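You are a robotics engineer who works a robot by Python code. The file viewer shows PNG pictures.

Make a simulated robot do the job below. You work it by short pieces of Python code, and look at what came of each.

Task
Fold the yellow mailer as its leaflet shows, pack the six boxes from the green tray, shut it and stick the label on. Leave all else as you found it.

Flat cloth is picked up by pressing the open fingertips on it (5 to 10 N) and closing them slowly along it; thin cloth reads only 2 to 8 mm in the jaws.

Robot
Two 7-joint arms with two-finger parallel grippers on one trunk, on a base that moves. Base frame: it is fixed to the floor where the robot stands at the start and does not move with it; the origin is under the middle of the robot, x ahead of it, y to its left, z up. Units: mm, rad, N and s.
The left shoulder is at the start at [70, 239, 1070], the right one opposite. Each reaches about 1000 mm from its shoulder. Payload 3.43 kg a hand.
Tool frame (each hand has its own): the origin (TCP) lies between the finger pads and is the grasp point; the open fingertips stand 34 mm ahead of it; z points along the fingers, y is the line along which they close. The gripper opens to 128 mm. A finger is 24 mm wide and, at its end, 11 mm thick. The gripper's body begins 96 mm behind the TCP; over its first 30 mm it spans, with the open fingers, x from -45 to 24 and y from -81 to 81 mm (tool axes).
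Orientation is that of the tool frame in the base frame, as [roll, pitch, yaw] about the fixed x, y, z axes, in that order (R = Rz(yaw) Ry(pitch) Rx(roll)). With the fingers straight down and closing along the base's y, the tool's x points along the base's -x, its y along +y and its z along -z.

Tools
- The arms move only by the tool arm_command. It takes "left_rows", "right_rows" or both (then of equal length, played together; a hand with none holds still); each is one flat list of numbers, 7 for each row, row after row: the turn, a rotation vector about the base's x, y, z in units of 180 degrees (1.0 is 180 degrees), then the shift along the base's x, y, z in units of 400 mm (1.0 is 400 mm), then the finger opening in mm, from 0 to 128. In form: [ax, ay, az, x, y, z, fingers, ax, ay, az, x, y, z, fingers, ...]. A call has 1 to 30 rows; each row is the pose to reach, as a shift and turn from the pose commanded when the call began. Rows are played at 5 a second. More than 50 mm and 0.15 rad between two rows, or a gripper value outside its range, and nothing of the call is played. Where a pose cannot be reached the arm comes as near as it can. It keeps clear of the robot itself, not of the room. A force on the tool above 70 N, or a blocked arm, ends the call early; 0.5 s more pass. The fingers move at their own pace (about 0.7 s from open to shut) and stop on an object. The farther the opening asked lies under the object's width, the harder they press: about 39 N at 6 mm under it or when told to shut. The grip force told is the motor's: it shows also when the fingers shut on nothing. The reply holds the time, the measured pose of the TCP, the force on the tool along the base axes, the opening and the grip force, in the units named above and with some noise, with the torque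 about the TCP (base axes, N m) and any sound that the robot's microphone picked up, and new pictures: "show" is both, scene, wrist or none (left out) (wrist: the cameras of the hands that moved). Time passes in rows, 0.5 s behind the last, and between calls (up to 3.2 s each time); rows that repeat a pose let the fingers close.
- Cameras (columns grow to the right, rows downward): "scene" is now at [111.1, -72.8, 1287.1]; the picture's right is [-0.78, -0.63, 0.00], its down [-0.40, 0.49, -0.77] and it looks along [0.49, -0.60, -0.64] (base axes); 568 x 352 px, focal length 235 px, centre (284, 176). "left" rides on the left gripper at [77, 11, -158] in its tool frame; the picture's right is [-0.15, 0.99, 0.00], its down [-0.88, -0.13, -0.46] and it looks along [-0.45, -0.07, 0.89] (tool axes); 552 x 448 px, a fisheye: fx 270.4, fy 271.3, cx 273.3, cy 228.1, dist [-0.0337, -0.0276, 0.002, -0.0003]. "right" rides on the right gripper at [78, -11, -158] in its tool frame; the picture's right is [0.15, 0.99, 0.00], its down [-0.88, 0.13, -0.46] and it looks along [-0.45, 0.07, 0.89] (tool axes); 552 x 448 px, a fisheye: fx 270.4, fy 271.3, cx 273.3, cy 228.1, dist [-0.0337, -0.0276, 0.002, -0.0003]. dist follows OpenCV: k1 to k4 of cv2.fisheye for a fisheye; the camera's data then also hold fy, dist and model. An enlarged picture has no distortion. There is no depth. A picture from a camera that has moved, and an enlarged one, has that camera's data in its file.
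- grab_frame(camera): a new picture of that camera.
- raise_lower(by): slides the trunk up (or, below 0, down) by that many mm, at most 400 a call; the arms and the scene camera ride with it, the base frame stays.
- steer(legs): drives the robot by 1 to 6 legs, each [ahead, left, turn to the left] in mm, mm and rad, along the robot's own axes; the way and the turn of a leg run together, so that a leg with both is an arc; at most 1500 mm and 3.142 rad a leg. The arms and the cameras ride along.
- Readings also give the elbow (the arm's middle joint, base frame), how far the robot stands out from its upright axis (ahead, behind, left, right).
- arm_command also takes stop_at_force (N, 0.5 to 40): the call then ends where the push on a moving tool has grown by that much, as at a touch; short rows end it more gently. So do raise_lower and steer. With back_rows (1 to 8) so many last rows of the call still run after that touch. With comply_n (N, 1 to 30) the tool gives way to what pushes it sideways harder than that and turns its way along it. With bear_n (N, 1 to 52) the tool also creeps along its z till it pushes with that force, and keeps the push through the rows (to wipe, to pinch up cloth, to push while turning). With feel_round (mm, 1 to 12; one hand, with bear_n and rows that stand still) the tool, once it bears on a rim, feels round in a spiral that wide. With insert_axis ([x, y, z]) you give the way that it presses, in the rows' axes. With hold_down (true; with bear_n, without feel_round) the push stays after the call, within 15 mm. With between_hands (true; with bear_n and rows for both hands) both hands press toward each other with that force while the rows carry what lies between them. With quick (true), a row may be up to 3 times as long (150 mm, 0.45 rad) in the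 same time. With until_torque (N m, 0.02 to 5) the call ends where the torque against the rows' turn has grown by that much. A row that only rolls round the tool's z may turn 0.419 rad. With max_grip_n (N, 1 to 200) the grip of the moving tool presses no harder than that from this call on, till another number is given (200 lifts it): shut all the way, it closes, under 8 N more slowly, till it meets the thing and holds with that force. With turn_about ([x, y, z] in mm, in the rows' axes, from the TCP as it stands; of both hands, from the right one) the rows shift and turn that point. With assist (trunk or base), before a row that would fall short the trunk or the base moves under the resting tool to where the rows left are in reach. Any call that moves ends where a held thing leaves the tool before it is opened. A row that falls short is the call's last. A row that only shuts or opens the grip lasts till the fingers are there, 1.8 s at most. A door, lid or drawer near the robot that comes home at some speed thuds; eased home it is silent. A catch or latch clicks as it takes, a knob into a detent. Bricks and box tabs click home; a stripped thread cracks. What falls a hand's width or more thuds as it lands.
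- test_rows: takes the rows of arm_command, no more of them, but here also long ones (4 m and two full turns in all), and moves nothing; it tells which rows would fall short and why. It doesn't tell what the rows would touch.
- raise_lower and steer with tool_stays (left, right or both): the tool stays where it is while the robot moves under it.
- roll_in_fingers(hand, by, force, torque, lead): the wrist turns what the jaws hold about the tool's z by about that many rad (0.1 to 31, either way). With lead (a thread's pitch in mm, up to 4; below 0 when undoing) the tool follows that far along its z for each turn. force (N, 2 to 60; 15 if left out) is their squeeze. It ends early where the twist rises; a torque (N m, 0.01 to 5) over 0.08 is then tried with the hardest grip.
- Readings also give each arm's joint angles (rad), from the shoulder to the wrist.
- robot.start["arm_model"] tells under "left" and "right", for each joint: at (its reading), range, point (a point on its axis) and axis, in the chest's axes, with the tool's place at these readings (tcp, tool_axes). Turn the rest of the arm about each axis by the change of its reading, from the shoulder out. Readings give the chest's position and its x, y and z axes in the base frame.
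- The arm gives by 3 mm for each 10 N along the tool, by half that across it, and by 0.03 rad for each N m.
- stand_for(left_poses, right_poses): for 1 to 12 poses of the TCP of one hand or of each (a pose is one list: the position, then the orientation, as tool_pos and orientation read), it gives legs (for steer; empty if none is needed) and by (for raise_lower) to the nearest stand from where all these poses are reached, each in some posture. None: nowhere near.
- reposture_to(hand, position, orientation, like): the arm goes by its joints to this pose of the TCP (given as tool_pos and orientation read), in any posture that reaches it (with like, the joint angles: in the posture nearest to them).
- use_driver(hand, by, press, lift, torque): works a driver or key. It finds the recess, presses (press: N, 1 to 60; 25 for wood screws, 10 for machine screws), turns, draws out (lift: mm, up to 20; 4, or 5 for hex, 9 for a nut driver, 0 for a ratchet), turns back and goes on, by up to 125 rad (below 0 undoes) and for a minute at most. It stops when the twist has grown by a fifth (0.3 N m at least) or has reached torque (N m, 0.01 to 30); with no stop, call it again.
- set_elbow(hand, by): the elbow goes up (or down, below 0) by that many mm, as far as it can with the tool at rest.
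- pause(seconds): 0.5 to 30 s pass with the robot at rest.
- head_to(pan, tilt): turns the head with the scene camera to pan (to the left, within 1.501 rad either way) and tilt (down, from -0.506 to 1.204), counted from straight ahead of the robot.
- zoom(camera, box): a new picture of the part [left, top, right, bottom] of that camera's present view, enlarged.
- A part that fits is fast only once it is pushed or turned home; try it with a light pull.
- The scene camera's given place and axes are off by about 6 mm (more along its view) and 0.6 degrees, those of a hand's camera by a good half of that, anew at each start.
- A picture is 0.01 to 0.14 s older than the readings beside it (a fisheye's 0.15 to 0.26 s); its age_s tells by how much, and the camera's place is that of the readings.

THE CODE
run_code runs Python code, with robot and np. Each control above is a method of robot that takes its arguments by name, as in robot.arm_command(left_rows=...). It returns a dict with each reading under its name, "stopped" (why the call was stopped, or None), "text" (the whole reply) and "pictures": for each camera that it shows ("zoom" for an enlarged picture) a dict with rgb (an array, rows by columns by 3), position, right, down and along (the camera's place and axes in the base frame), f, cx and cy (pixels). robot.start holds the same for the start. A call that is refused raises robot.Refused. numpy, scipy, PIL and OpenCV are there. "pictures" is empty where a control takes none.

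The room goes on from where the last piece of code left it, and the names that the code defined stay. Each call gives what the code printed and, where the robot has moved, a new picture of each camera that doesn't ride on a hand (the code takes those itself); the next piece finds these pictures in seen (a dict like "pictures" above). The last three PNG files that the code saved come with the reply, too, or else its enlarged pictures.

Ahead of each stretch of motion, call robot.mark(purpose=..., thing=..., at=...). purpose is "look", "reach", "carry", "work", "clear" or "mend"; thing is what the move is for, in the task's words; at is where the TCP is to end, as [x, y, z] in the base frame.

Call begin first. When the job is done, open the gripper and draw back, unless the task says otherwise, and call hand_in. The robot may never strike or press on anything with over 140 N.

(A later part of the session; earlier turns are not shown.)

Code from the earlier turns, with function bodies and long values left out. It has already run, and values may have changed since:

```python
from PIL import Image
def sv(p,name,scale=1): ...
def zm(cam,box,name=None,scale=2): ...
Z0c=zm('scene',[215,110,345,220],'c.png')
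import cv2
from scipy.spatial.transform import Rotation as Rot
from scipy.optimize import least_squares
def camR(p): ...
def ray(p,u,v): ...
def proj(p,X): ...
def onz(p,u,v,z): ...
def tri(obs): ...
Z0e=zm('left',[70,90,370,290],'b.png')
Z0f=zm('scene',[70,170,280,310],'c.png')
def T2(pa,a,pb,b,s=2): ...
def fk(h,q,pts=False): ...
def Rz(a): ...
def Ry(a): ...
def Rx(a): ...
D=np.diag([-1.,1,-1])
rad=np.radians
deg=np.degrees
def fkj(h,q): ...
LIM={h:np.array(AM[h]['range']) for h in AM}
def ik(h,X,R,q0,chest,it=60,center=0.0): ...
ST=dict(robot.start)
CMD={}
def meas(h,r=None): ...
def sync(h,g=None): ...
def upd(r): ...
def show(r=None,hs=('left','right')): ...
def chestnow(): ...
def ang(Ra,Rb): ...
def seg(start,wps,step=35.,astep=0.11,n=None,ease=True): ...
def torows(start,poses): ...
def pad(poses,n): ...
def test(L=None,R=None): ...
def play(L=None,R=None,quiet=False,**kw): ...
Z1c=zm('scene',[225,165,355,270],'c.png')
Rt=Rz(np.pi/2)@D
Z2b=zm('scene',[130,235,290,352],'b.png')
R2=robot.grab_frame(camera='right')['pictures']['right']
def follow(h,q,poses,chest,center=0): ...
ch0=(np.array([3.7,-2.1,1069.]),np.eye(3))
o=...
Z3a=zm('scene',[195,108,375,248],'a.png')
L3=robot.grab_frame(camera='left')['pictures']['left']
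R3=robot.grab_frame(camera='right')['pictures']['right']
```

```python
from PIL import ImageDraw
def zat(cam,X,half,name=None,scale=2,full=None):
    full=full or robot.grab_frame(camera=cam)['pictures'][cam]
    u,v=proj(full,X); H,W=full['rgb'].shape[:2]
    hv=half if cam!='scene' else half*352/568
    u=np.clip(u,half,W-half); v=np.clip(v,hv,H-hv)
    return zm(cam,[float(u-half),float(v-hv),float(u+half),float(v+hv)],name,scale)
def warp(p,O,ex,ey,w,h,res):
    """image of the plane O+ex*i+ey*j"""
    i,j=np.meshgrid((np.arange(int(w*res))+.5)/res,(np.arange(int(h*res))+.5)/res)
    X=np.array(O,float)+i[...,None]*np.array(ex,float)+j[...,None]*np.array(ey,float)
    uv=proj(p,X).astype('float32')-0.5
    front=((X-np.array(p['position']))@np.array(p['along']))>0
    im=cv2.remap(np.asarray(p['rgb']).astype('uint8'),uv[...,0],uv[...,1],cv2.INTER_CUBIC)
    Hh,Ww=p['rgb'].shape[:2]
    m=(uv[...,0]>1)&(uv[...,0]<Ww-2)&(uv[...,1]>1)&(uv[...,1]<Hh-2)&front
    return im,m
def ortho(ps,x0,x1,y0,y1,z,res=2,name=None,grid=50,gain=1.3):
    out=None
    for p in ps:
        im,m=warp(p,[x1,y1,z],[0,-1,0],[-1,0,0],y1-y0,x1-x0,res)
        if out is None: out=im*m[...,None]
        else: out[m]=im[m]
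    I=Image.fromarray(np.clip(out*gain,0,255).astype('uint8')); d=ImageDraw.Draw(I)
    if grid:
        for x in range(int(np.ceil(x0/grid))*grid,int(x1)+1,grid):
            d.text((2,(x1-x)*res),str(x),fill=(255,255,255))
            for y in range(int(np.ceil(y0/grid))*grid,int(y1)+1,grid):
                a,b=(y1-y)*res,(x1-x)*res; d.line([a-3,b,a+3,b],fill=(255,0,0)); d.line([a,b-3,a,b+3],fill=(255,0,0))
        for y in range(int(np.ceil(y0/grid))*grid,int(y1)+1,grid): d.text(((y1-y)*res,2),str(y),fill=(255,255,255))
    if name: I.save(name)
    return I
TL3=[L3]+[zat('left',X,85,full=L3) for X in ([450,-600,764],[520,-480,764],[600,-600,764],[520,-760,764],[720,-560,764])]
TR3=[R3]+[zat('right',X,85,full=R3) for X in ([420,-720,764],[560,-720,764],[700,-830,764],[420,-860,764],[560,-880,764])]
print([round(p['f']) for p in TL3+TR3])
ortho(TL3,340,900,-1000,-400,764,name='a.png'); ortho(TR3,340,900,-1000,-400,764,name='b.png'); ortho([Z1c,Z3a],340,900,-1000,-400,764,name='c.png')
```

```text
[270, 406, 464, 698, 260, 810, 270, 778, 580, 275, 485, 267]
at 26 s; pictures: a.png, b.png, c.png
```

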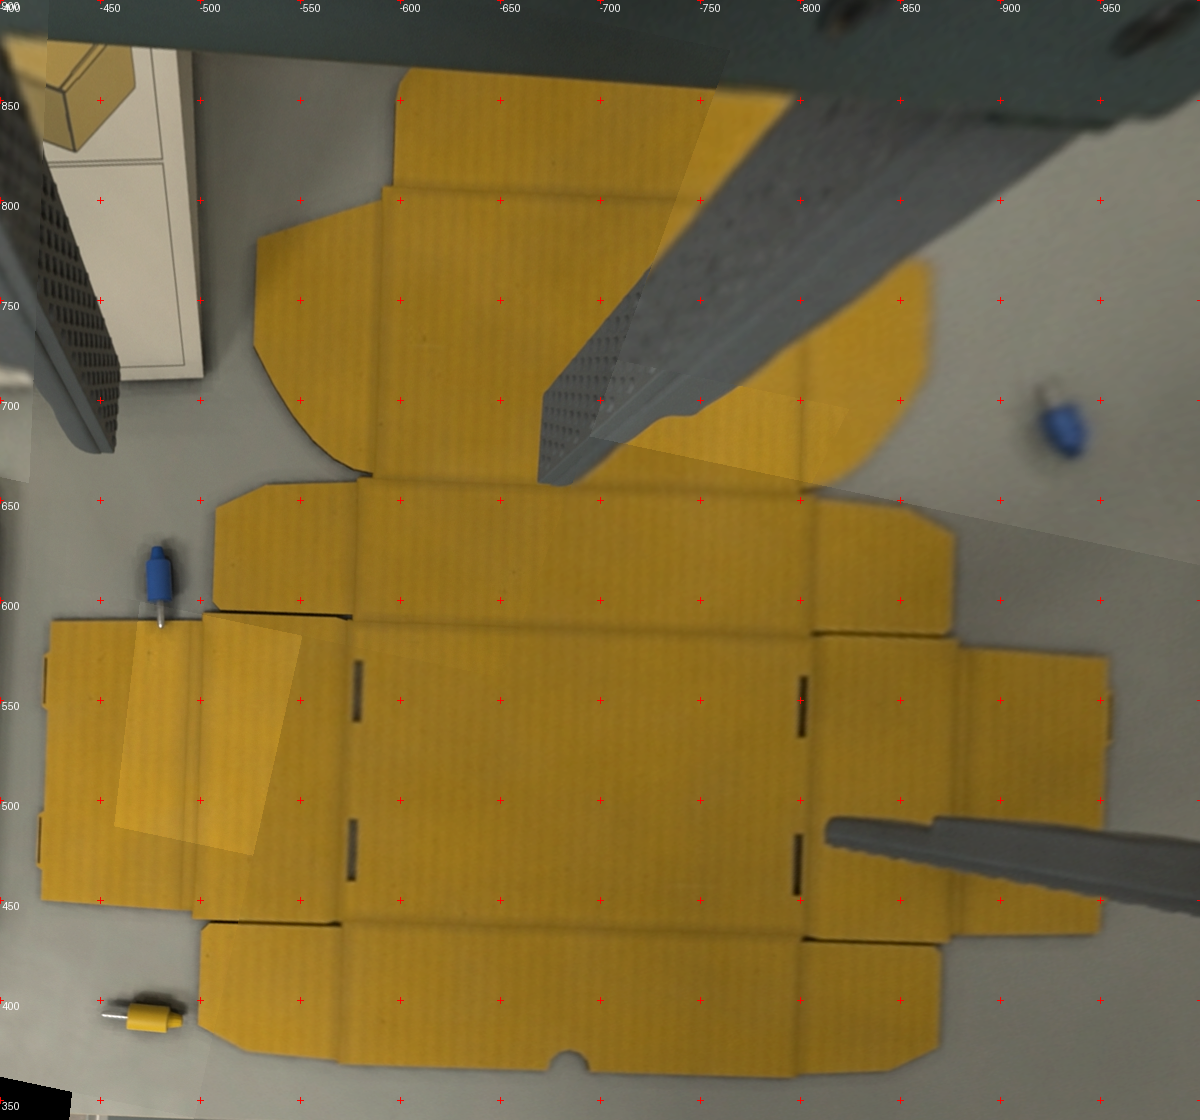

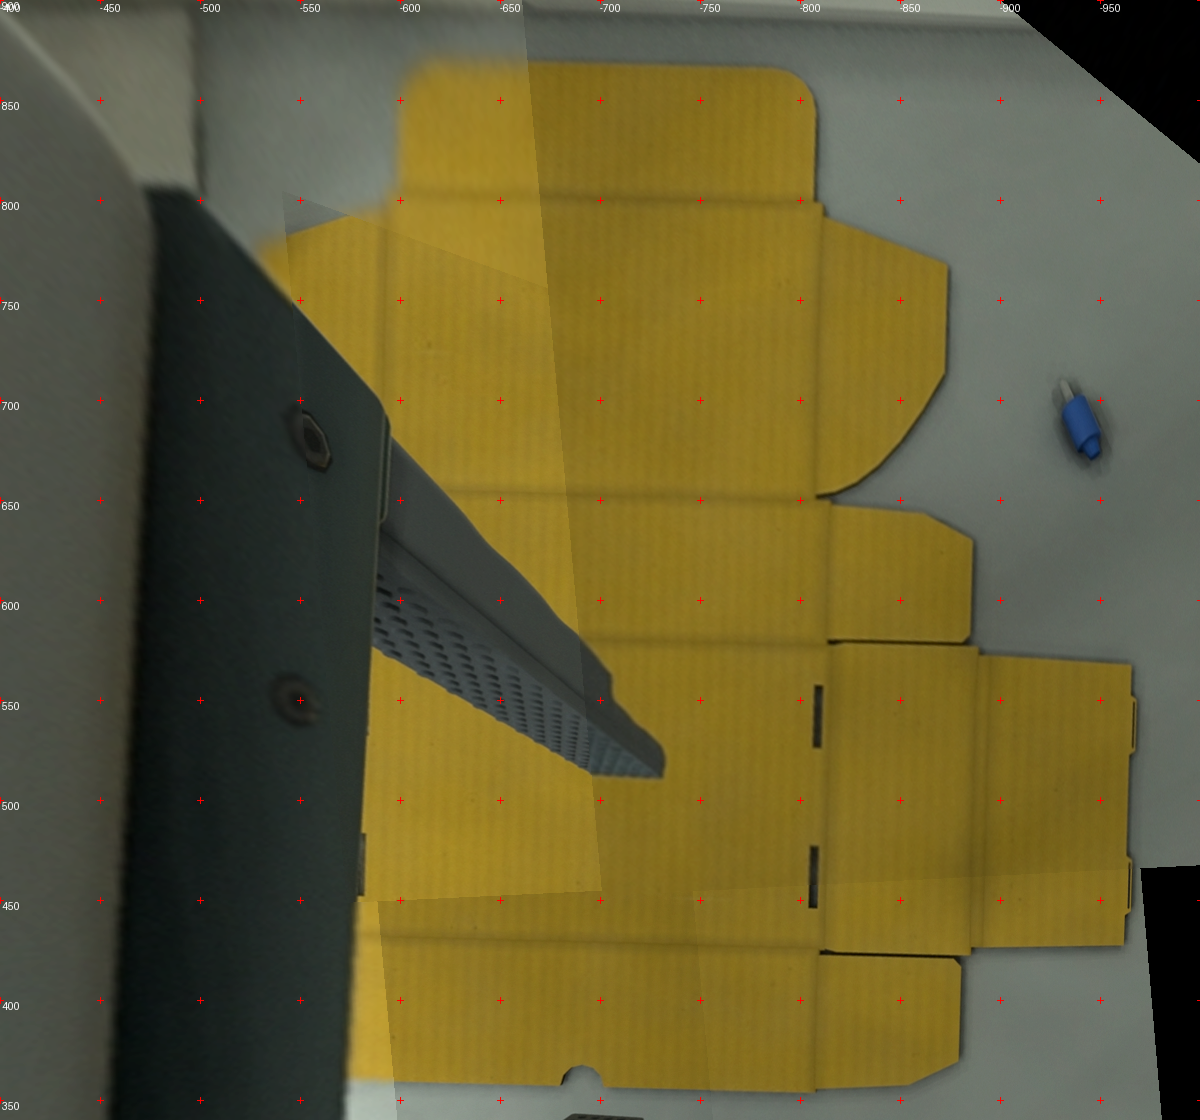

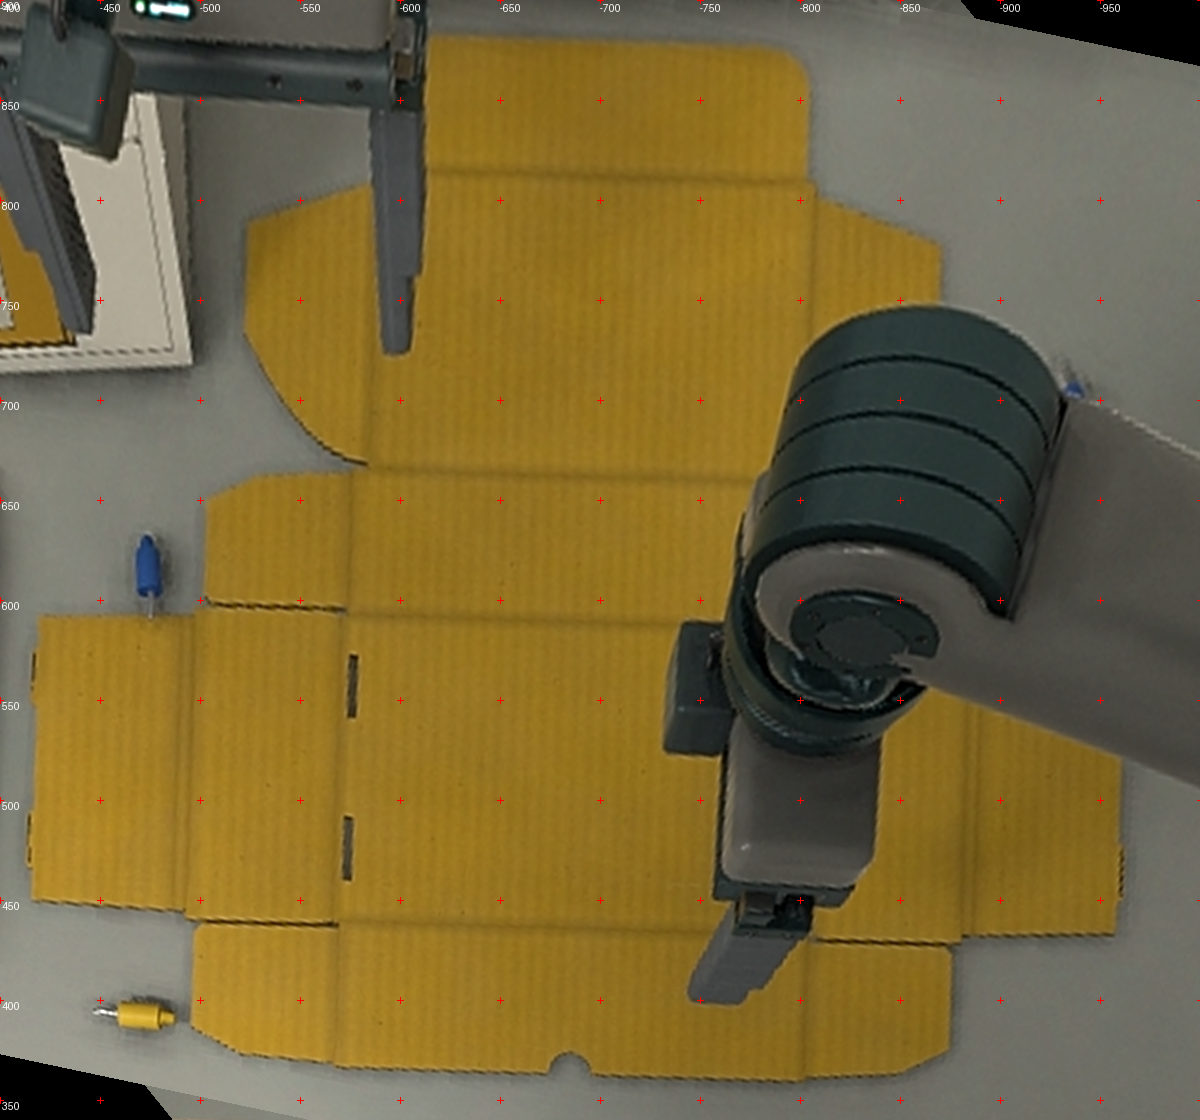

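```python
def tool(h,x,r=None):
    p,R=meas(h,r); return p+R@np.array(x,float)
def mark_pts(p,pts,name=None,scale=2,lines=None,col=(255,0,0)):
    I=Image.fromarray(np.asarray(p['rgb']).astype('uint8')); I=I.resize((int(I.width*scale),int(I.height*scale)),Image.LANCZOS); d=ImageDraw.Draw(I)
    for X in pts:
        u,v=proj(p,X)*scale; d.line([u-4,v,u+4,v],fill=col); d.line([u,v-4,u,v+4],fill=col)
    for ln in lines or []:
        Pn=np.concatenate([np.linspace(ln[i],ln[i+1],8) for i in range(len(ln)-1)])
        d.line([tuple(x) for x in proj(p,Pn)*scale],fill=col)
    if name: I.save(name)
    return I
def tips(h,r=None):
    w=(r or ST)[h+'_grip_width']/2
    return [tool(h,[a,s*(w+t),34],r) for s in (-1,1) for a in (-12,12) for t in (0,11)]
ST3=dict(ST)
FL=zm('left',[175,130,385,290]); FR=zm('right',[175,130,385,290])
mark_pts(FL,tips('left'),'a.png'); mark_pts(FR,tips('right'),'b.png')
FS=zm('scene',[185,120,335,225]); mark_pts(FS,tips('left')+tips('right'),'c.png')
```

```text
at 26 s; pictures: a.png, b.png, c.png
```

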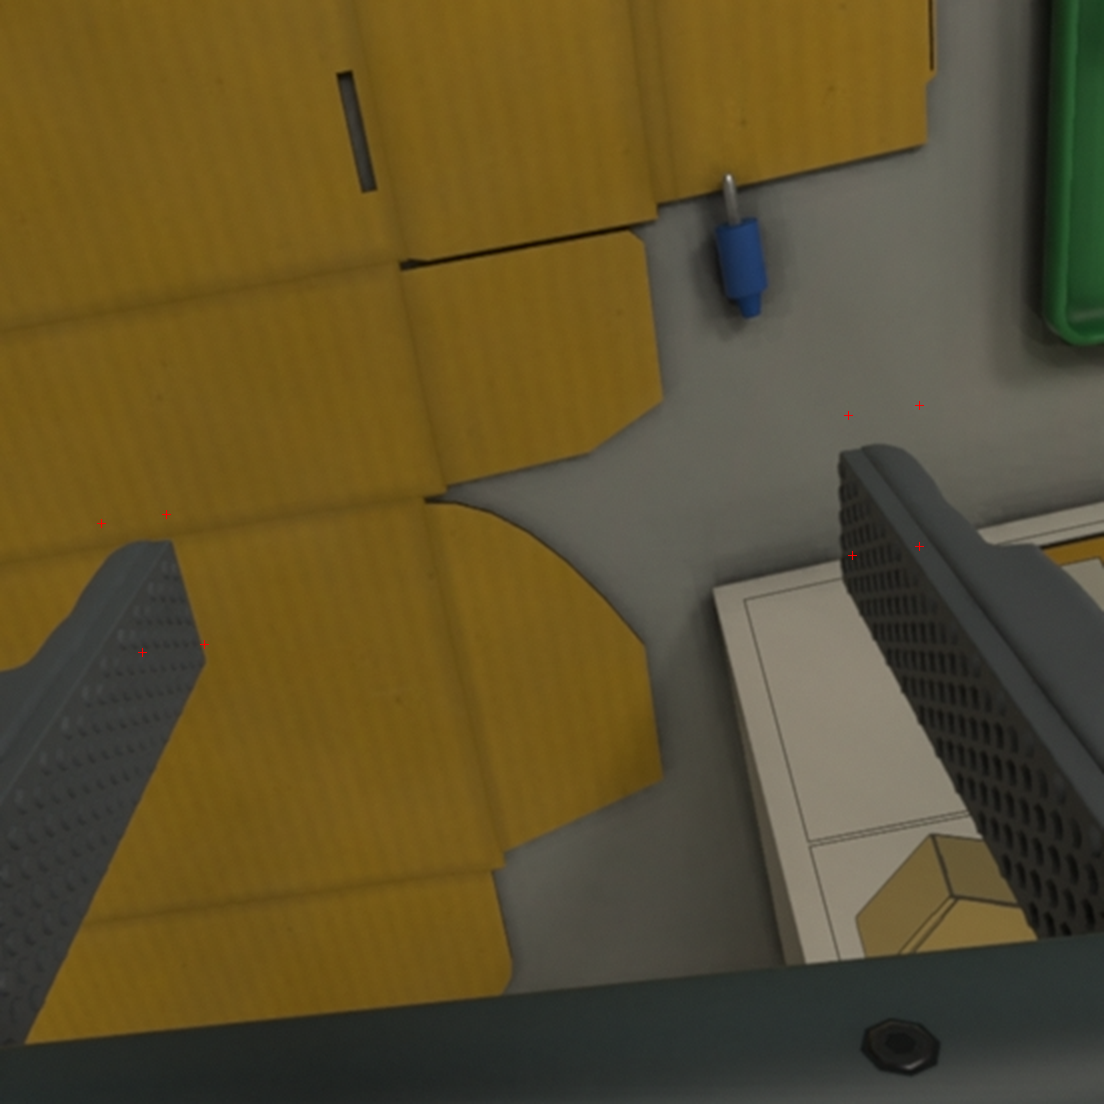

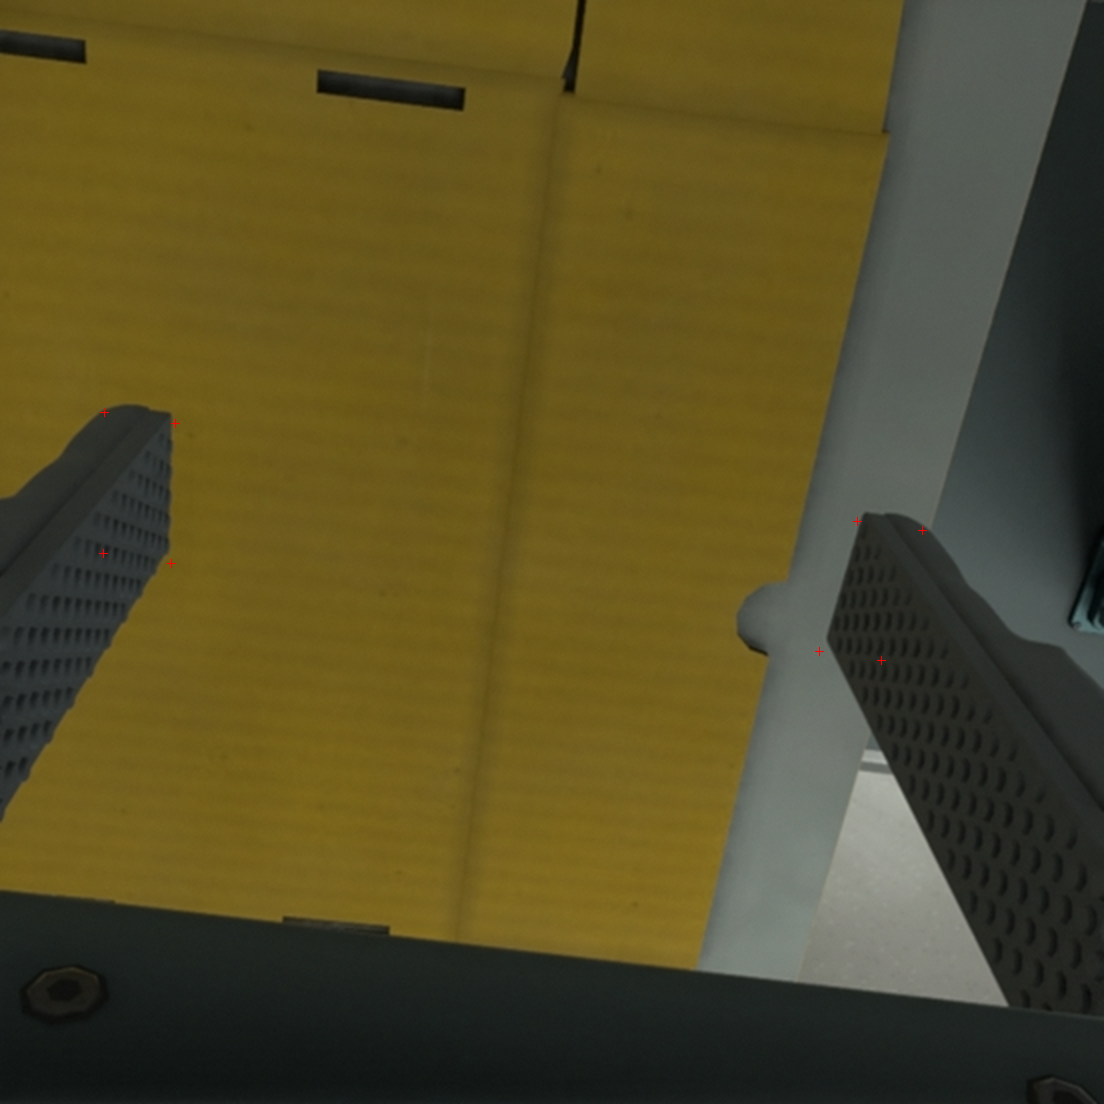

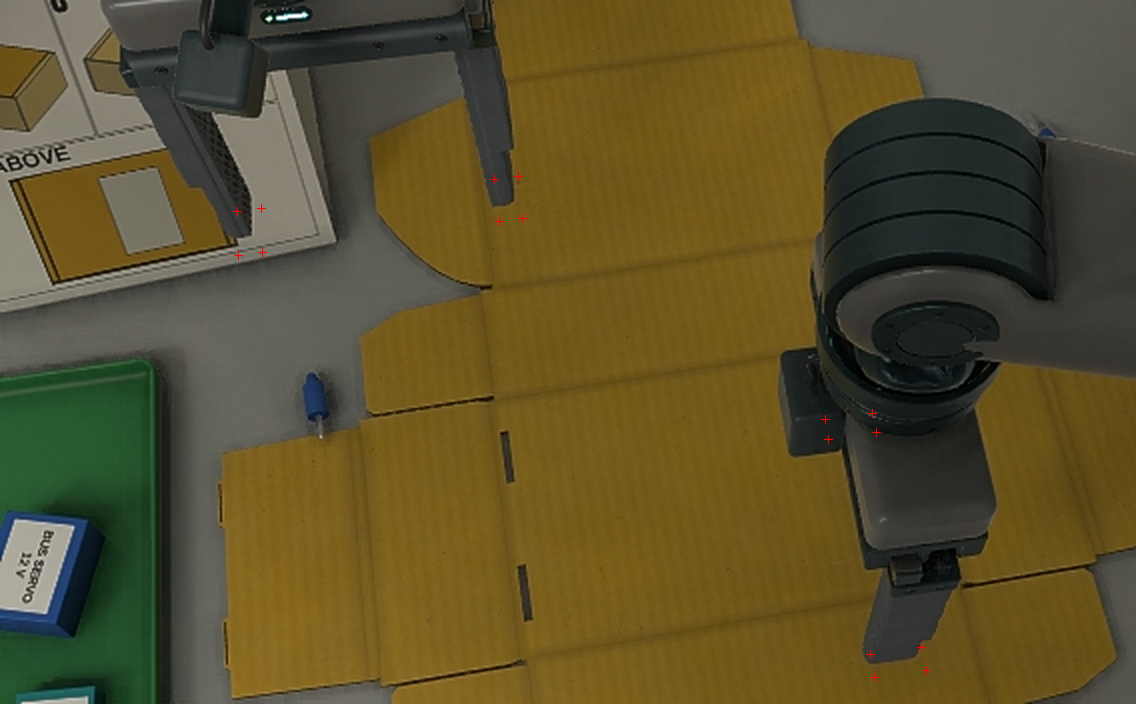

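```python
OBS=[]  # cam, pic, u, v, key or fixed point, sigma(rad)
def ob(cam,p,uv,key,s=2,sig=0.0015): OBS.append((cam,p,uv[0]/s,uv[1]/s,key,sig))
def obo(cam,p,px,key,sig=0.0015):
    X=np.array([900-px[1]/2,-400-px[0]/2,764.]); u,v=proj(p,X); OBS.append((cam,p,u,v,key,sig))
for k,px in dict(sLF=(358,691),sLN=(352,850),sRF=(803,706),sRN=(797,865),iLF=(51,621),iLN=(41,900),iRF=(1108,658),iRN=(1100,933),notch=(568,1051),dL1=(258,239),dL2=(254,344),ftR=(795,1077),ftL=(341,1064),lidL=(383,186)).items(): obo('left',L3,px,k)
for k,px in dict(sRF=(818,716),sRN=(813,877),iRF=(1132,665),iRN=(1124,945),notch=(582,1065),dR1=(948,264),dR2=(945,373),lidR=(823,203),ftR=(816,1091)).items(): obo('right',R3,px,k)
for k,px in dict(sLF=(352,686),sLN=(347,848),iLF=(39,616),iLN=(32,900),iRN=(1115,935),notch=(570,1052),dL1=(247,226),dL2=(244,332),dR1=(942,244),lidR=(817,184),ftR=(805,1081)).items(): obo('scene',Z3a,px,k)
for k,uv in dict(sLN=(657,435),sLF=(546,374),sRF=(779,213),iLN=(498,627),iLF=(300,495),lidR=(493,96)).items(): ob('scene',Z0c,uv,k)
for k,uv in dict(sLN=(578,467),sLF=(483,401),sRF=(686,218),sRN=(776,270),iLN=(446,667),iLF=(279,530),iRF=(770,100),iRN=(920,178),ftL=(712,569)).items(): ob('scene',Z1c,uv,k)
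for k,uv in dict(iLN=(127,499),iLF=(263,748),LABnr=(770,497),LABnl=(970,478),LABfl=(971,741),LABfr=(802,755),W1=(455,490),W2=(464,590),W3=(607,605)).items(): ob('left',Z0e,uv,k)
for k,uv in dict(iLN=(1041,190),iLF=(885,89),LABnr=(456,479),LABnl=(254,620),LABfl=(150,436),LABfr=(338,323),W1=(790,341),W2=(751,283),W3=(624,345)).items(): ob('scene',Z0f,uv,k)
for k,uv in dict(iLN=(942,177),LABnr=(455,527),LABnl=(306,668),LABfl=(192,487),LABfr=(335,369),W3=(573,369)).items(): ob('scene',Z2b,uv,k)
for k,uv in dict(iLN=(531,27),iLF=(315,27),W1=(455,291),W2=(383,263)).items(): ob('right',R2,uv,k,sig=0.004)
for h,p,L in (('left',FL,[(172,541),(206,660),(839,451),(843,582)]),('right',FR,[(171,413),(170,548),(864,513),(828,637)])):
    for uv,(a,s_) in zip(L,[(1,-1),(-1,-1),(1,1),(-1,1)]): ob(h,p,uv,('F',h,a,s_,ST3),sig=0.003)
CAMS=['scene','left','right']
def corr(p,e):
    R_=camR(p); R_=Rot.from_matrix(R_).as_matrix(); Rn=R_@Rot.from_rotvec(e[3:]).as_matrix()
    q=dict(p); q['position']=np.array(p['position'])+R_@e[:3]; q['right'],q['down'],q['along']=Rn.T; return q
def bundle(zprior=None,verbose=True):
    keys=sorted({o[4] for o in OBS if isinstance(o[4],str)})
    X0={}
    for k in keys:
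        oo=[(o[1],o[2],o[3]) for o in OBS if o[4]==k]
        X0[k]=tri(oo)[0] if k[0].isupper() else onz(*oo[0],764)
    loc=[camR(o[1]).T@ray(o[1],o[2],o[3]) for o in OBS]
    RR=[Rot.from_matrix(camR(o[1])).as_matrix() for o in OBS]
    def f(x):
        res=[]; E=x[:18].reshape(3,6); z,a,dz,dw=x[18:22]; P=x[22:].reshape(-1,3)
        RE=[Rot.from_rotvec(e[3:]).as_matrix() for e in E]
        for o,dl,R_ in zip(OBS,loc,RR):
            c=CAMS.index(o[0]); pos=np.array(o[1]['position'])+R_@E[c,:3]; d=R_@RE[c]@dl
            if isinstance(o[4],str): X=P[keys.index(o[4])]
            else:
                _,h,sa,s_,r=o[4]; X=tool(h,[sa*a,s_*(r[h+'_grip_width']/2+dw),34+dz],r)
            t=X-pos; res+=list((t/np.linalg.norm(t)-d/np.linalg.norm(d))/o[5])
        for k,Pk in zip(keys,P):
            if not k[0].isupper(): res.append((Pk[2]-z)/0.3)
        res+=list(E[0,:3]/[4,4,6])+list(E[0,3:]/0.008)
        for c in (1,2): res+=list(E[c,:3]/[2.5,2.5,3.5])+list(E[c,3:]/0.005)
        res+=[(a-11)/1,dz/0.7,dw/0.5]
        if zprior: res.append((z-zprior)/0.3)
        return np.array(res)
    s=least_squares(f,np.r_[np.zeros(18),764,11,0,0,np.concatenate([X0[k] for k in keys])])
    x=s.x; E=x[:18].reshape(3,6); P=dict(zip(keys,x[22:].reshape(-1,3)))
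    if verbose:
        print('chi2',2*s.cost,len(OBS)*2-3*len(keys)); print(E[:,:3],deg(E[:,3:]),x[18:22],sep='\n')
        rr=np.linalg.norm(s.fun[:3*len(OBS)].reshape(-1,3),axis=1)
        print([(o[0],o[4] if isinstance(o[4],str) else o[4][1:4],round(r,1)) for o,r in zip(OBS,rr) if r>2])
    return dict(zip(CAMS,E)),P
CAL,PP=bundle()
for k,v in PP.items(): print(k,v)
```

```text
chi2 96.52772543332601 98
[[ 4.8   3.43 -4.47]
 [ 1.19 -3.95 -9.3 ]
 [-1.18  2.18 -1.39]]
[[-0.2   0.02 -0.48]
 [-0.18 -0.13 -0.67]
 [ 0.06  0.21 -0.06]]
[762.63  11.56  -0.27   0.98]
[('left', 'iLN', np.float64(2.3)), ('right', 'iLN', np.float64(3.0)), ('right', 'iLF', np.float64(2.5))]
LABfl [587.23 -28.54 837.51]
LABfr [ 583.74 -104.34  838.74]
LABnl [474.88 -24.82 835.74]
LABnr [ 471.51 -100.53  836.14]
W1 [ 457.36 -248.06  780.74]
W2 [ 502.69 -260.27  781.06]
W3 [ 519.05 -192.93  782.18]
dL1 [ 778.89 -526.58  762.63]
dL2 [ 725.33 -525.12  762.63]
dR1 [ 771.54 -872.72  762.63]
dR2 [ 716.57 -871.21  762.63]
ftL [ 358.4  -572.85  762.62]
ftR [ 353.3  -806.95  762.57]
iLF [ 582.06 -422.74  762.36]
iLN [ 440.79 -419.45  762.52]
iRF [ 569.58 -966.31  762.65]
iRN [ 427.94 -962.92  762.63]
lidL [ 807.23 -590.55  762.63]
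lidR [ 801.13 -809.76  762.68]
notch [ 366.24 -688.92  762.72]
sLF [ 548.84 -579.93  762.65]
sLN [ 467.59 -577.72  762.66]
sRF [ 543.36 -807.86  762.77]
sRN [ 461.94 -805.46  762.74]
at 26 s; pictures: none, as the robot has not moved
```

```python
def C(p,cam): return corr(p,CAL[cam])
BX=dict(o=np.array([505.4,-692.7,762.6]),a=-0.025)   # origin on the card's top face
def B(u,v,w): return BX['o']+Rz(BX['a'])@np.array([u,v,w],float)
def toB(X): return Rz(BX['a']).T@(np.array(X,float)-BX['o'])
def RB(yaw=0,lean_u=0,lean_v=0):
    """degrees. lean_u>0: hand's top leans to +u ; lean_v>0: top leans to +v"""
    return Rz(BX['a'])@Rx(-rad(lean_v))@Ry(rad(lean_u))@Rz(rad(yaw))@D
def tip(u,v,w,R,g,off=(0,0,34)):
    """pose whose tool point off lies at the box point"""
    return (B(u,v,w)-R@np.array(off,float),R,g)
def sim(h,poses,every=None):
    o=follow(h,ST[h+'_joint angles'],poses,chestnow())
    Q=np.array([x[0] for x in o]); E=np.array([x[2][3] for x in o])
    m=np.minimum(Q-LIM[h][:,0],LIM[h][:,1]-Q)
    print(h,'n',len(poses),'maxerr',round(max(x[1] for x in o),1),'qend',Q[-1],'margin',m.min(0),'elbow y min',E[:,1].min().round(),'z min',E[:,2].min().round(),'end',E[-1].round())
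    return o
RL=RB(0,8,0); RR=RB(90,-2.5,0)
print(RR)
Lp=seg(CMD['left'],[tip(45,40,12,RL,128)])
Rp=seg(CMD['right'],[tip(-168,-80,30,RR,110,off=(0,55,34))])
sim('left',Lp); sim('right',Rp); print(Rp[-1][0],toB(Rp[-1][0]))
t=test(Lp,Rp)
```

```text
[[-0.02 -1.    0.04]
 [-1.    0.02 -0.  ]
 [-0.   -0.04 -1.  ]]
left n 8 maxerr 0.2 qend [ 1.02  0.18 -1.73  1.4  -1.94  1.28 -1.79] margin [1.7  0.58 0.83 0.69 0.92 0.58 1.21] elbow y min -348.0 z min 1162.0 end [ 512. -348. 1162.]
right n 4 maxerr 0.2 qend [ 0.45  0.65 -1.31  2.17  0.56 -1.62 -0.25] margin [1.6  0.98 1.26 0.31 2.13 0.22 2.76] elbow y min -1090.0 z min 1070.0 end [  271. -1090.  1070.]
[ 388.9  -769.81  828.97] [-114.54  -80.     66.37]
every row is in reach
at 26 s; pictures: scene
```

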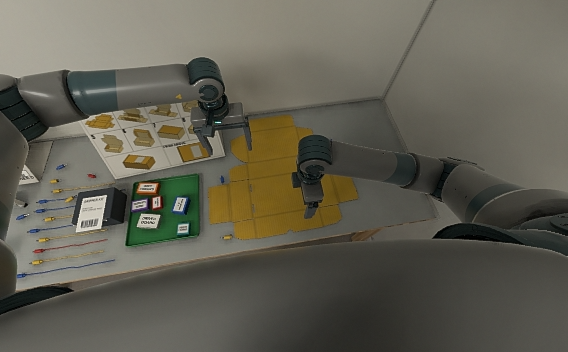

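```python
robot.mark(purpose='reach',thing='yellow mailer (base and front wall)',at=[float(x) for x in Lp[-1][0]])
Rp=seg(CMD['right'],[tip(-168,-80,30,RR,110,off=(0,55,34))],n=len(Lp))
r=play(Lp,Rp); print(r['stands out'])
r=play(L=seg(CMD['left'],[tip(45,40,-6,RL,128)],step=3,ease=False),stop_at_force=4)
print([toB(x).round(1) for x in tips('left')])
ST4=dict(ST)
L4=robot.grab_frame(camera='left')['pictures']['left']; R4=robot.grab_frame(camera='right')['pictures']['right']
sv(L4,'a.png',2); sv(R4,'b.png',2)
```

```text
t 28.1 stopped: None
  left p [ 554.1 -655.4  809.6] o [3.136, -0.14, 3.119] F [-0.1 -0.3  0.3] M [ 0.01 -0.01  0.01] w 127.5 0.1 
     q [ 1.03  0.18 -1.74  1.42 -1.95  1.29 -1.77] elb [ 510. -348. 1162.]
  right p [ 387.5 -771.9  828.7] o [-3.095, -0.001, -1.594] F [-0.8  0.6  1.1] M [0.   0.02 0.04] w 109.9 0.0 
     q [ 0.45  0.65 -1.31  2.18  0.55 -1.64 -0.24] elb [  269. -1092.  1069.]
  > left joints allow a turn about the tool's z of: [1.222, -5.411]
  > right joints allow a turn about the tool's z of: [3.84, -3.665]
[578.0, 299.0, 357.0, 549.0]
t 29.8 stopped: stopped in row 6 (left hand): the force on the tool changed by as much as was asked; the commanded pose now lies on the row's line, as far along as the tool got
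  left p [ 555.1 -653.2  797.8] o [3.138, -0.139, 3.117] F [-0.3 -0.3 -0.1] M [-0.03 -0.01  0.01] w 127.5 0.0 
     q [ 1.01  0.18 -1.74  1.4  -1.96  1.27 -1.79] elb [ 507. -351. 1159.]
  right p [ 387.9 -772.   828.6] o [-3.095, -0.001, -1.594] F [-0.3 -0.3  0.3] M [ 0.01  0.04 -0.01] w 109.9 0.1 
     q [ 0.45  0.65 -1.31  2.18  0.55 -1.64 -0.24] elb [  269. -1093.  1070.]
  > left joints allow a turn about the tool's z of: [1.222, -5.411]
  > stopped in row 6 (left hand): the force on the tool changed by as much as was asked; the commanded pose now lies on the row's line, as far along as the tool got
[array([ 55.9, -22.9,  -0.4]), array([ 55.9, -33.9,  -0.4]), array([ 32.1, -22.9,   3. ]), array([ 32.1, -33.9,   2.9]), array([ 55.9, 104.6,   0.1]), array([ 55.9, 115.6,   0.1]), array([ 32.1, 104.6,   3.4]), array([ 32.1, 115.6,   3.5])]
at 30 s; pictures: scene, a.png, b.png
```

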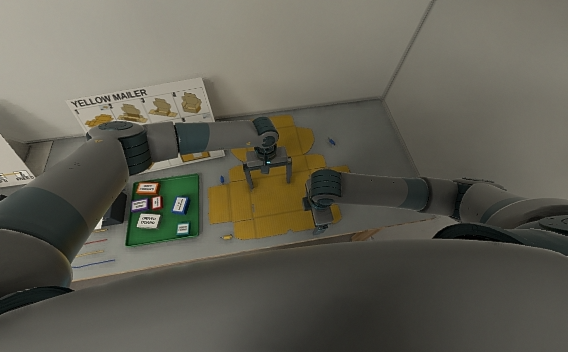

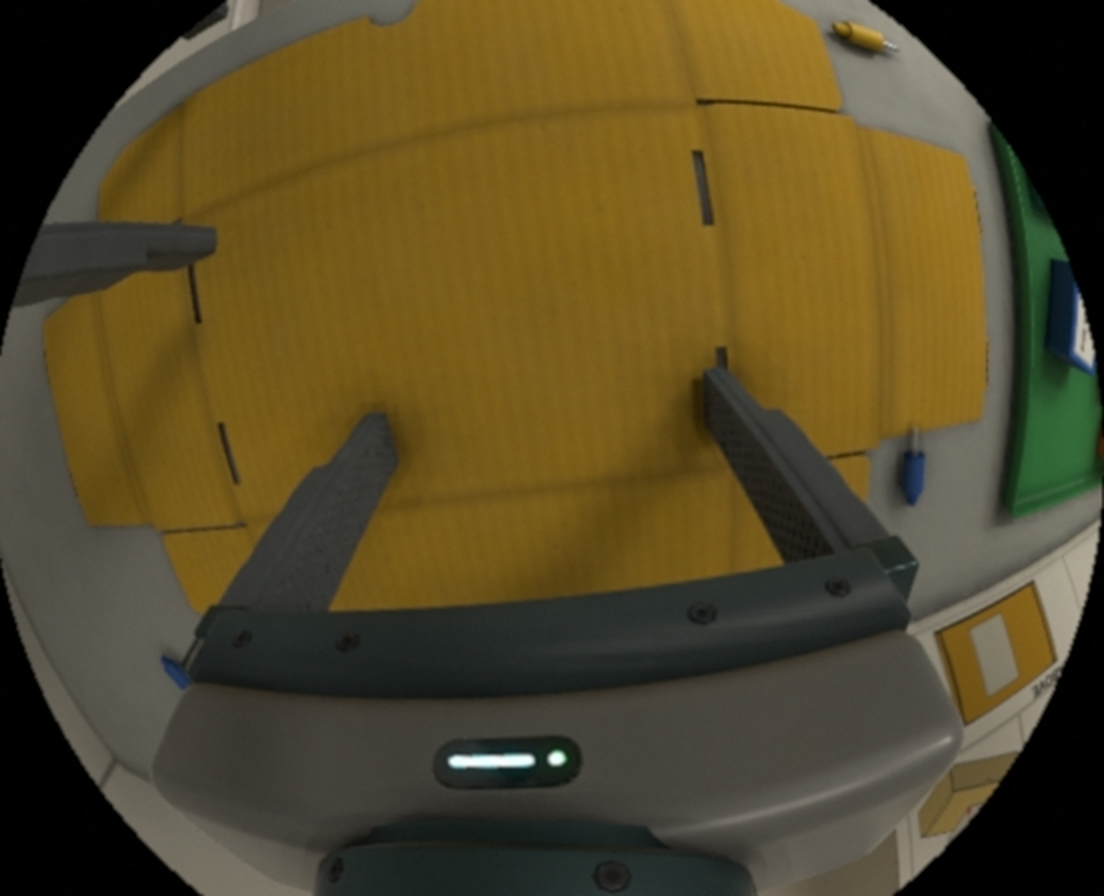

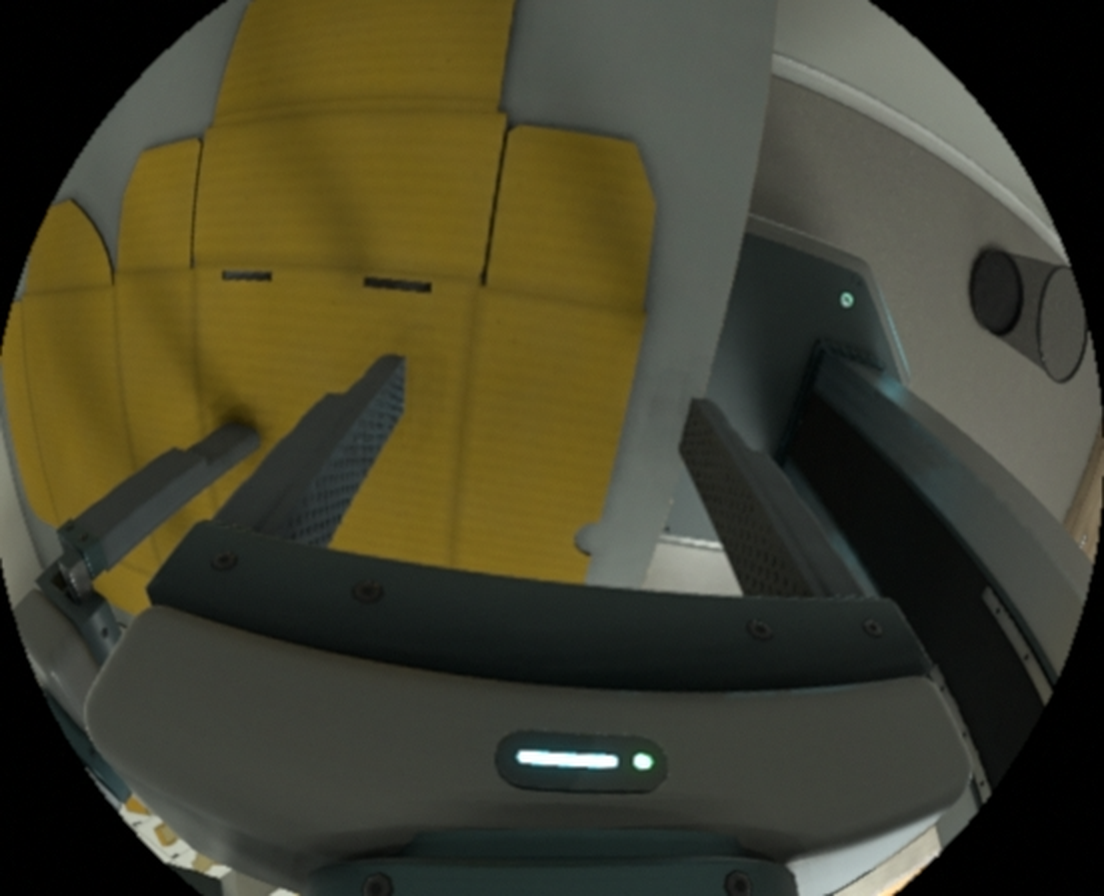

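```python
def orthoB(ps,u0,u1,v0,v1,w=0,res=2,name=None,grid=50,gain=1.3):
    out=None; Rb=Rz(BX['a'])
    for p in ps:
        im,m=warp(p,B(u1,v1,w),-Rb[:,1],-Rb[:,0],v1-v0,u1-u0,res)
        if out is None: out=im*m[...,None]
        else: out[m]=im[m]
    I=Image.fromarray(np.clip(out*gain,0,255).astype('uint8')); d=ImageDraw.Draw(I)
    if grid:
        for x in range(int(np.ceil(u0/grid))*grid,int(u1)+1,grid):
            d.text((2,(u1-x)*res),str(x),fill=(255,255,255))
            for y in range(int(np.ceil(v0/grid))*grid,int(v1)+1,grid):
                a,b=(v1-y)*res,(u1-x)*res; d.line([a-3,b,a+3,b],fill=(255,0,0)); d.line([a,b-3,a,b+3],fill=(255,0,0))
        for y in range(int(np.ceil(v0/grid))*grid,int(v1)+1,grid): d.text(((v1-y)*res,2),str(y),fill=(255,255,255))
    if name: I.save(name)
    return I
TL4=[L4]+[zat('left',B(*X,0),70,full=L4) for X in ([-40,200],[60,200],[-50,100],[40,100])]
TR4=[R4]+[zat('right',B(*X,0),70,full=R4) for X in ([40,-220],[-60,-220],[60,-120],[-110,-150],[-110,-60])]
orthoB([C(p,'left') for p in TL4],-170,110,0,290,res=4,name='a.png',grid=20)
orthoB([C(p,'right') for p in TR4],-170,110,-290,0,res=4,name='b.png',grid=20)
z=zat('right',B(-145,0,0),25,'c.png',full=R4)
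```

```text
at 30 s; pictures: a.png, b.png, c.png
```

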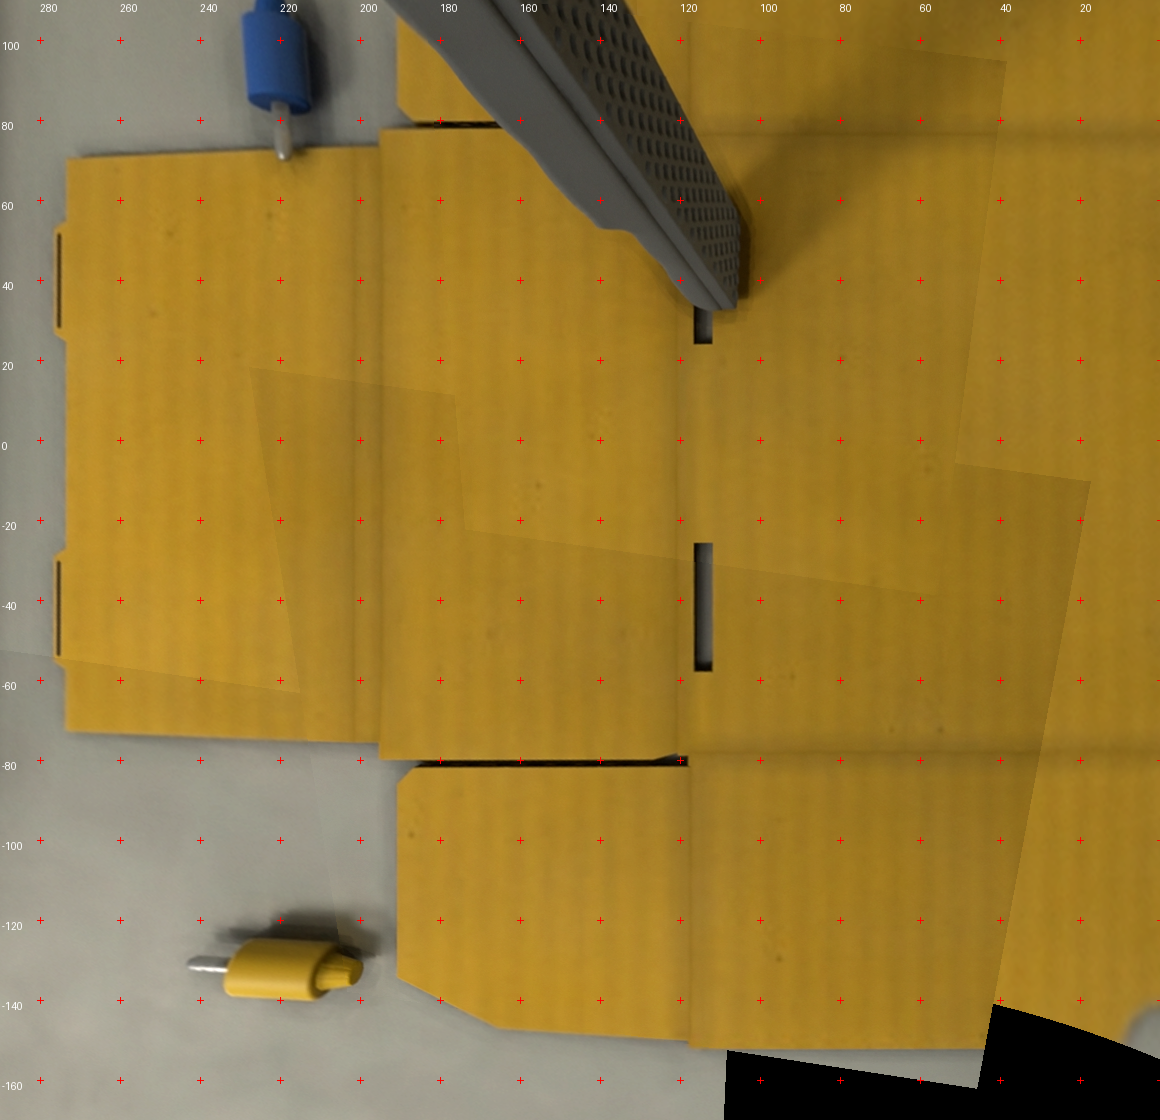

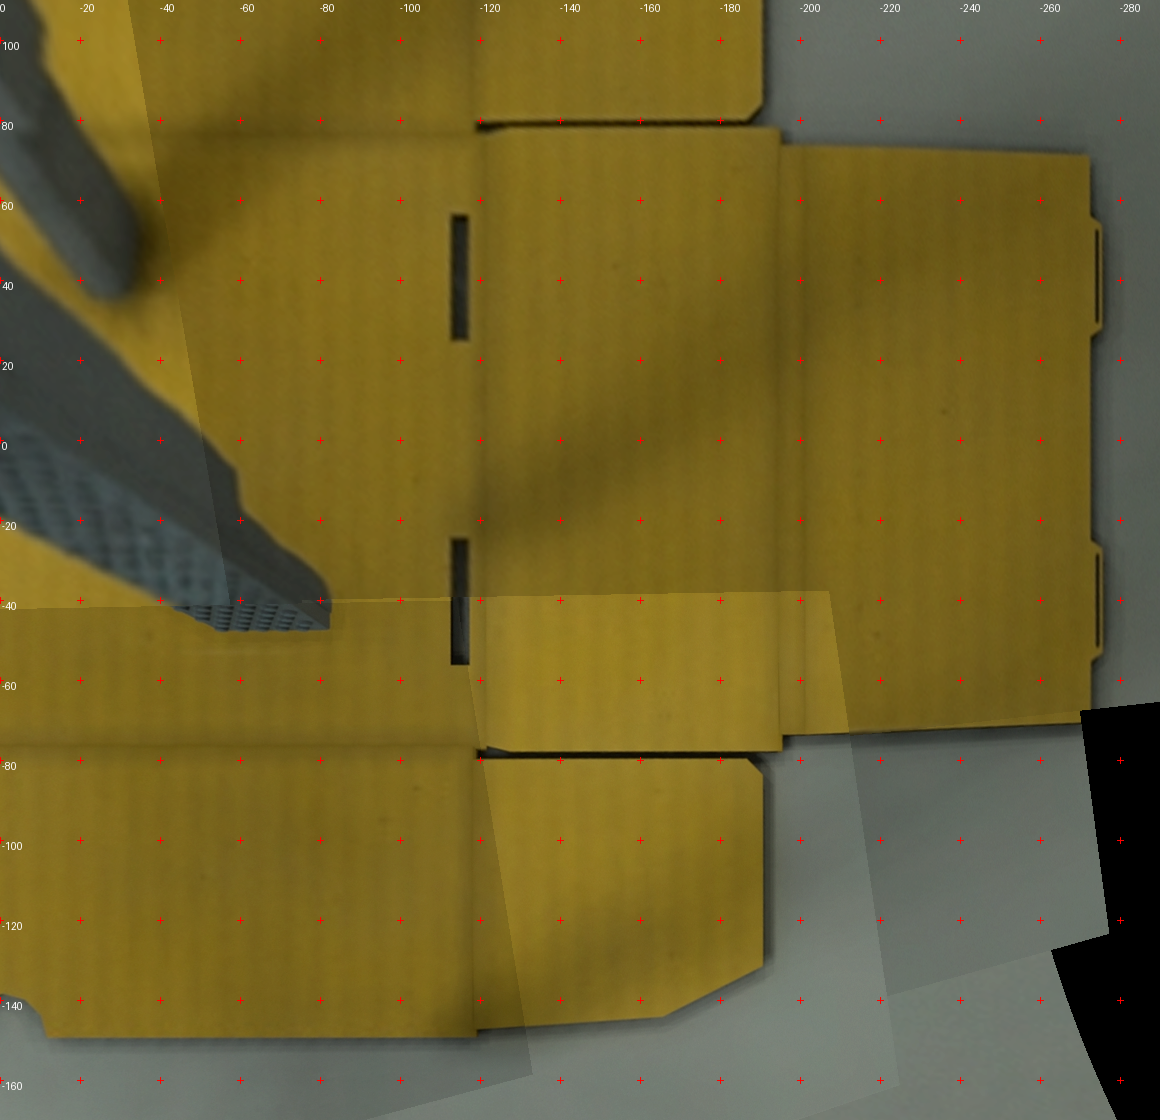

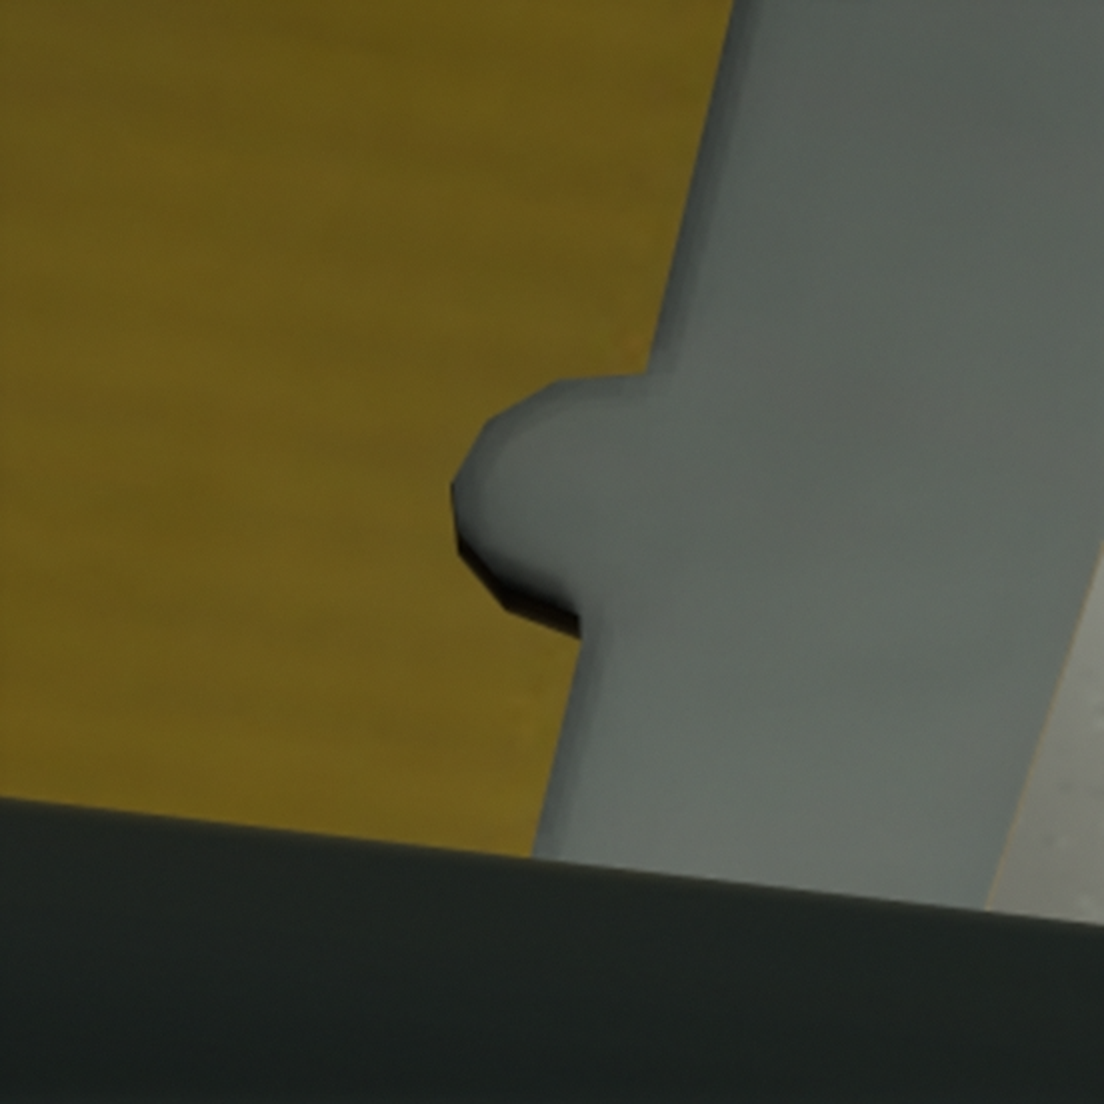

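```python
BX['o'][2]=762.3
def still(h,n,g=None): return [[CMD[h][0].copy(),CMD[h][1],CMD[h][2] if g is None else g] for _ in range(n)]
def shift(h,du=0,dv=0,dw=0,g=None,R=None): return (CMD[h][0]+Rz(BX['a'])@np.array([du,dv,dw],float),R if R is not None else CMD[h][1],g)
robot.mark(purpose='work',thing='yellow mailer (hold the base down)',at=[float(x) for x in shift('left',-10)[0]])
Lp=still('left',4)+seg(CMD['left'],[shift('left',-11,-2)],n=4); Lp+=Lp[-1:]*2
r=play(L=Lp,bear_n=20,hold_down=True)
R5=robot.grab_frame(camera='right')['pictures']['right']
T=[R5]+[zat('right',B(*X,0),70,full=R5) for X in ([60,-120],[-110,-150],[-110,-60])]
orthoB([C(p,'right') for p in T],-190,90,-290,0,res=4,name='b.png',grid=20)
```

```text
t 31.9 stopped: None
  left p [ 547.5 -655.9  797.5] o [-3.14, -0.118, 3.123] F [ 7.2  3.6 18.3] M [-0.05 -0.38  0.03] w 127.6 0.1 
     q [ 1.01  0.18 -1.75  1.42 -1.99  1.26 -1.75] elb [ 505. -350. 1158.]
  right p [ 387.6 -771.8  828.9] o [-3.095, -0.002, -1.594] F [-0.7 -0.4  0.1] M [ 0.01  0.   -0.03] w 109.9 0.0 
     q [ 0.45  0.65 -1.31  2.18  0.55 -1.64 -0.24] elb [  269. -1093.  1070.]
  > left joints allow a turn about the tool's z of: [1.222, -5.411]
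at 32 s; pictures: scene, b.png
```

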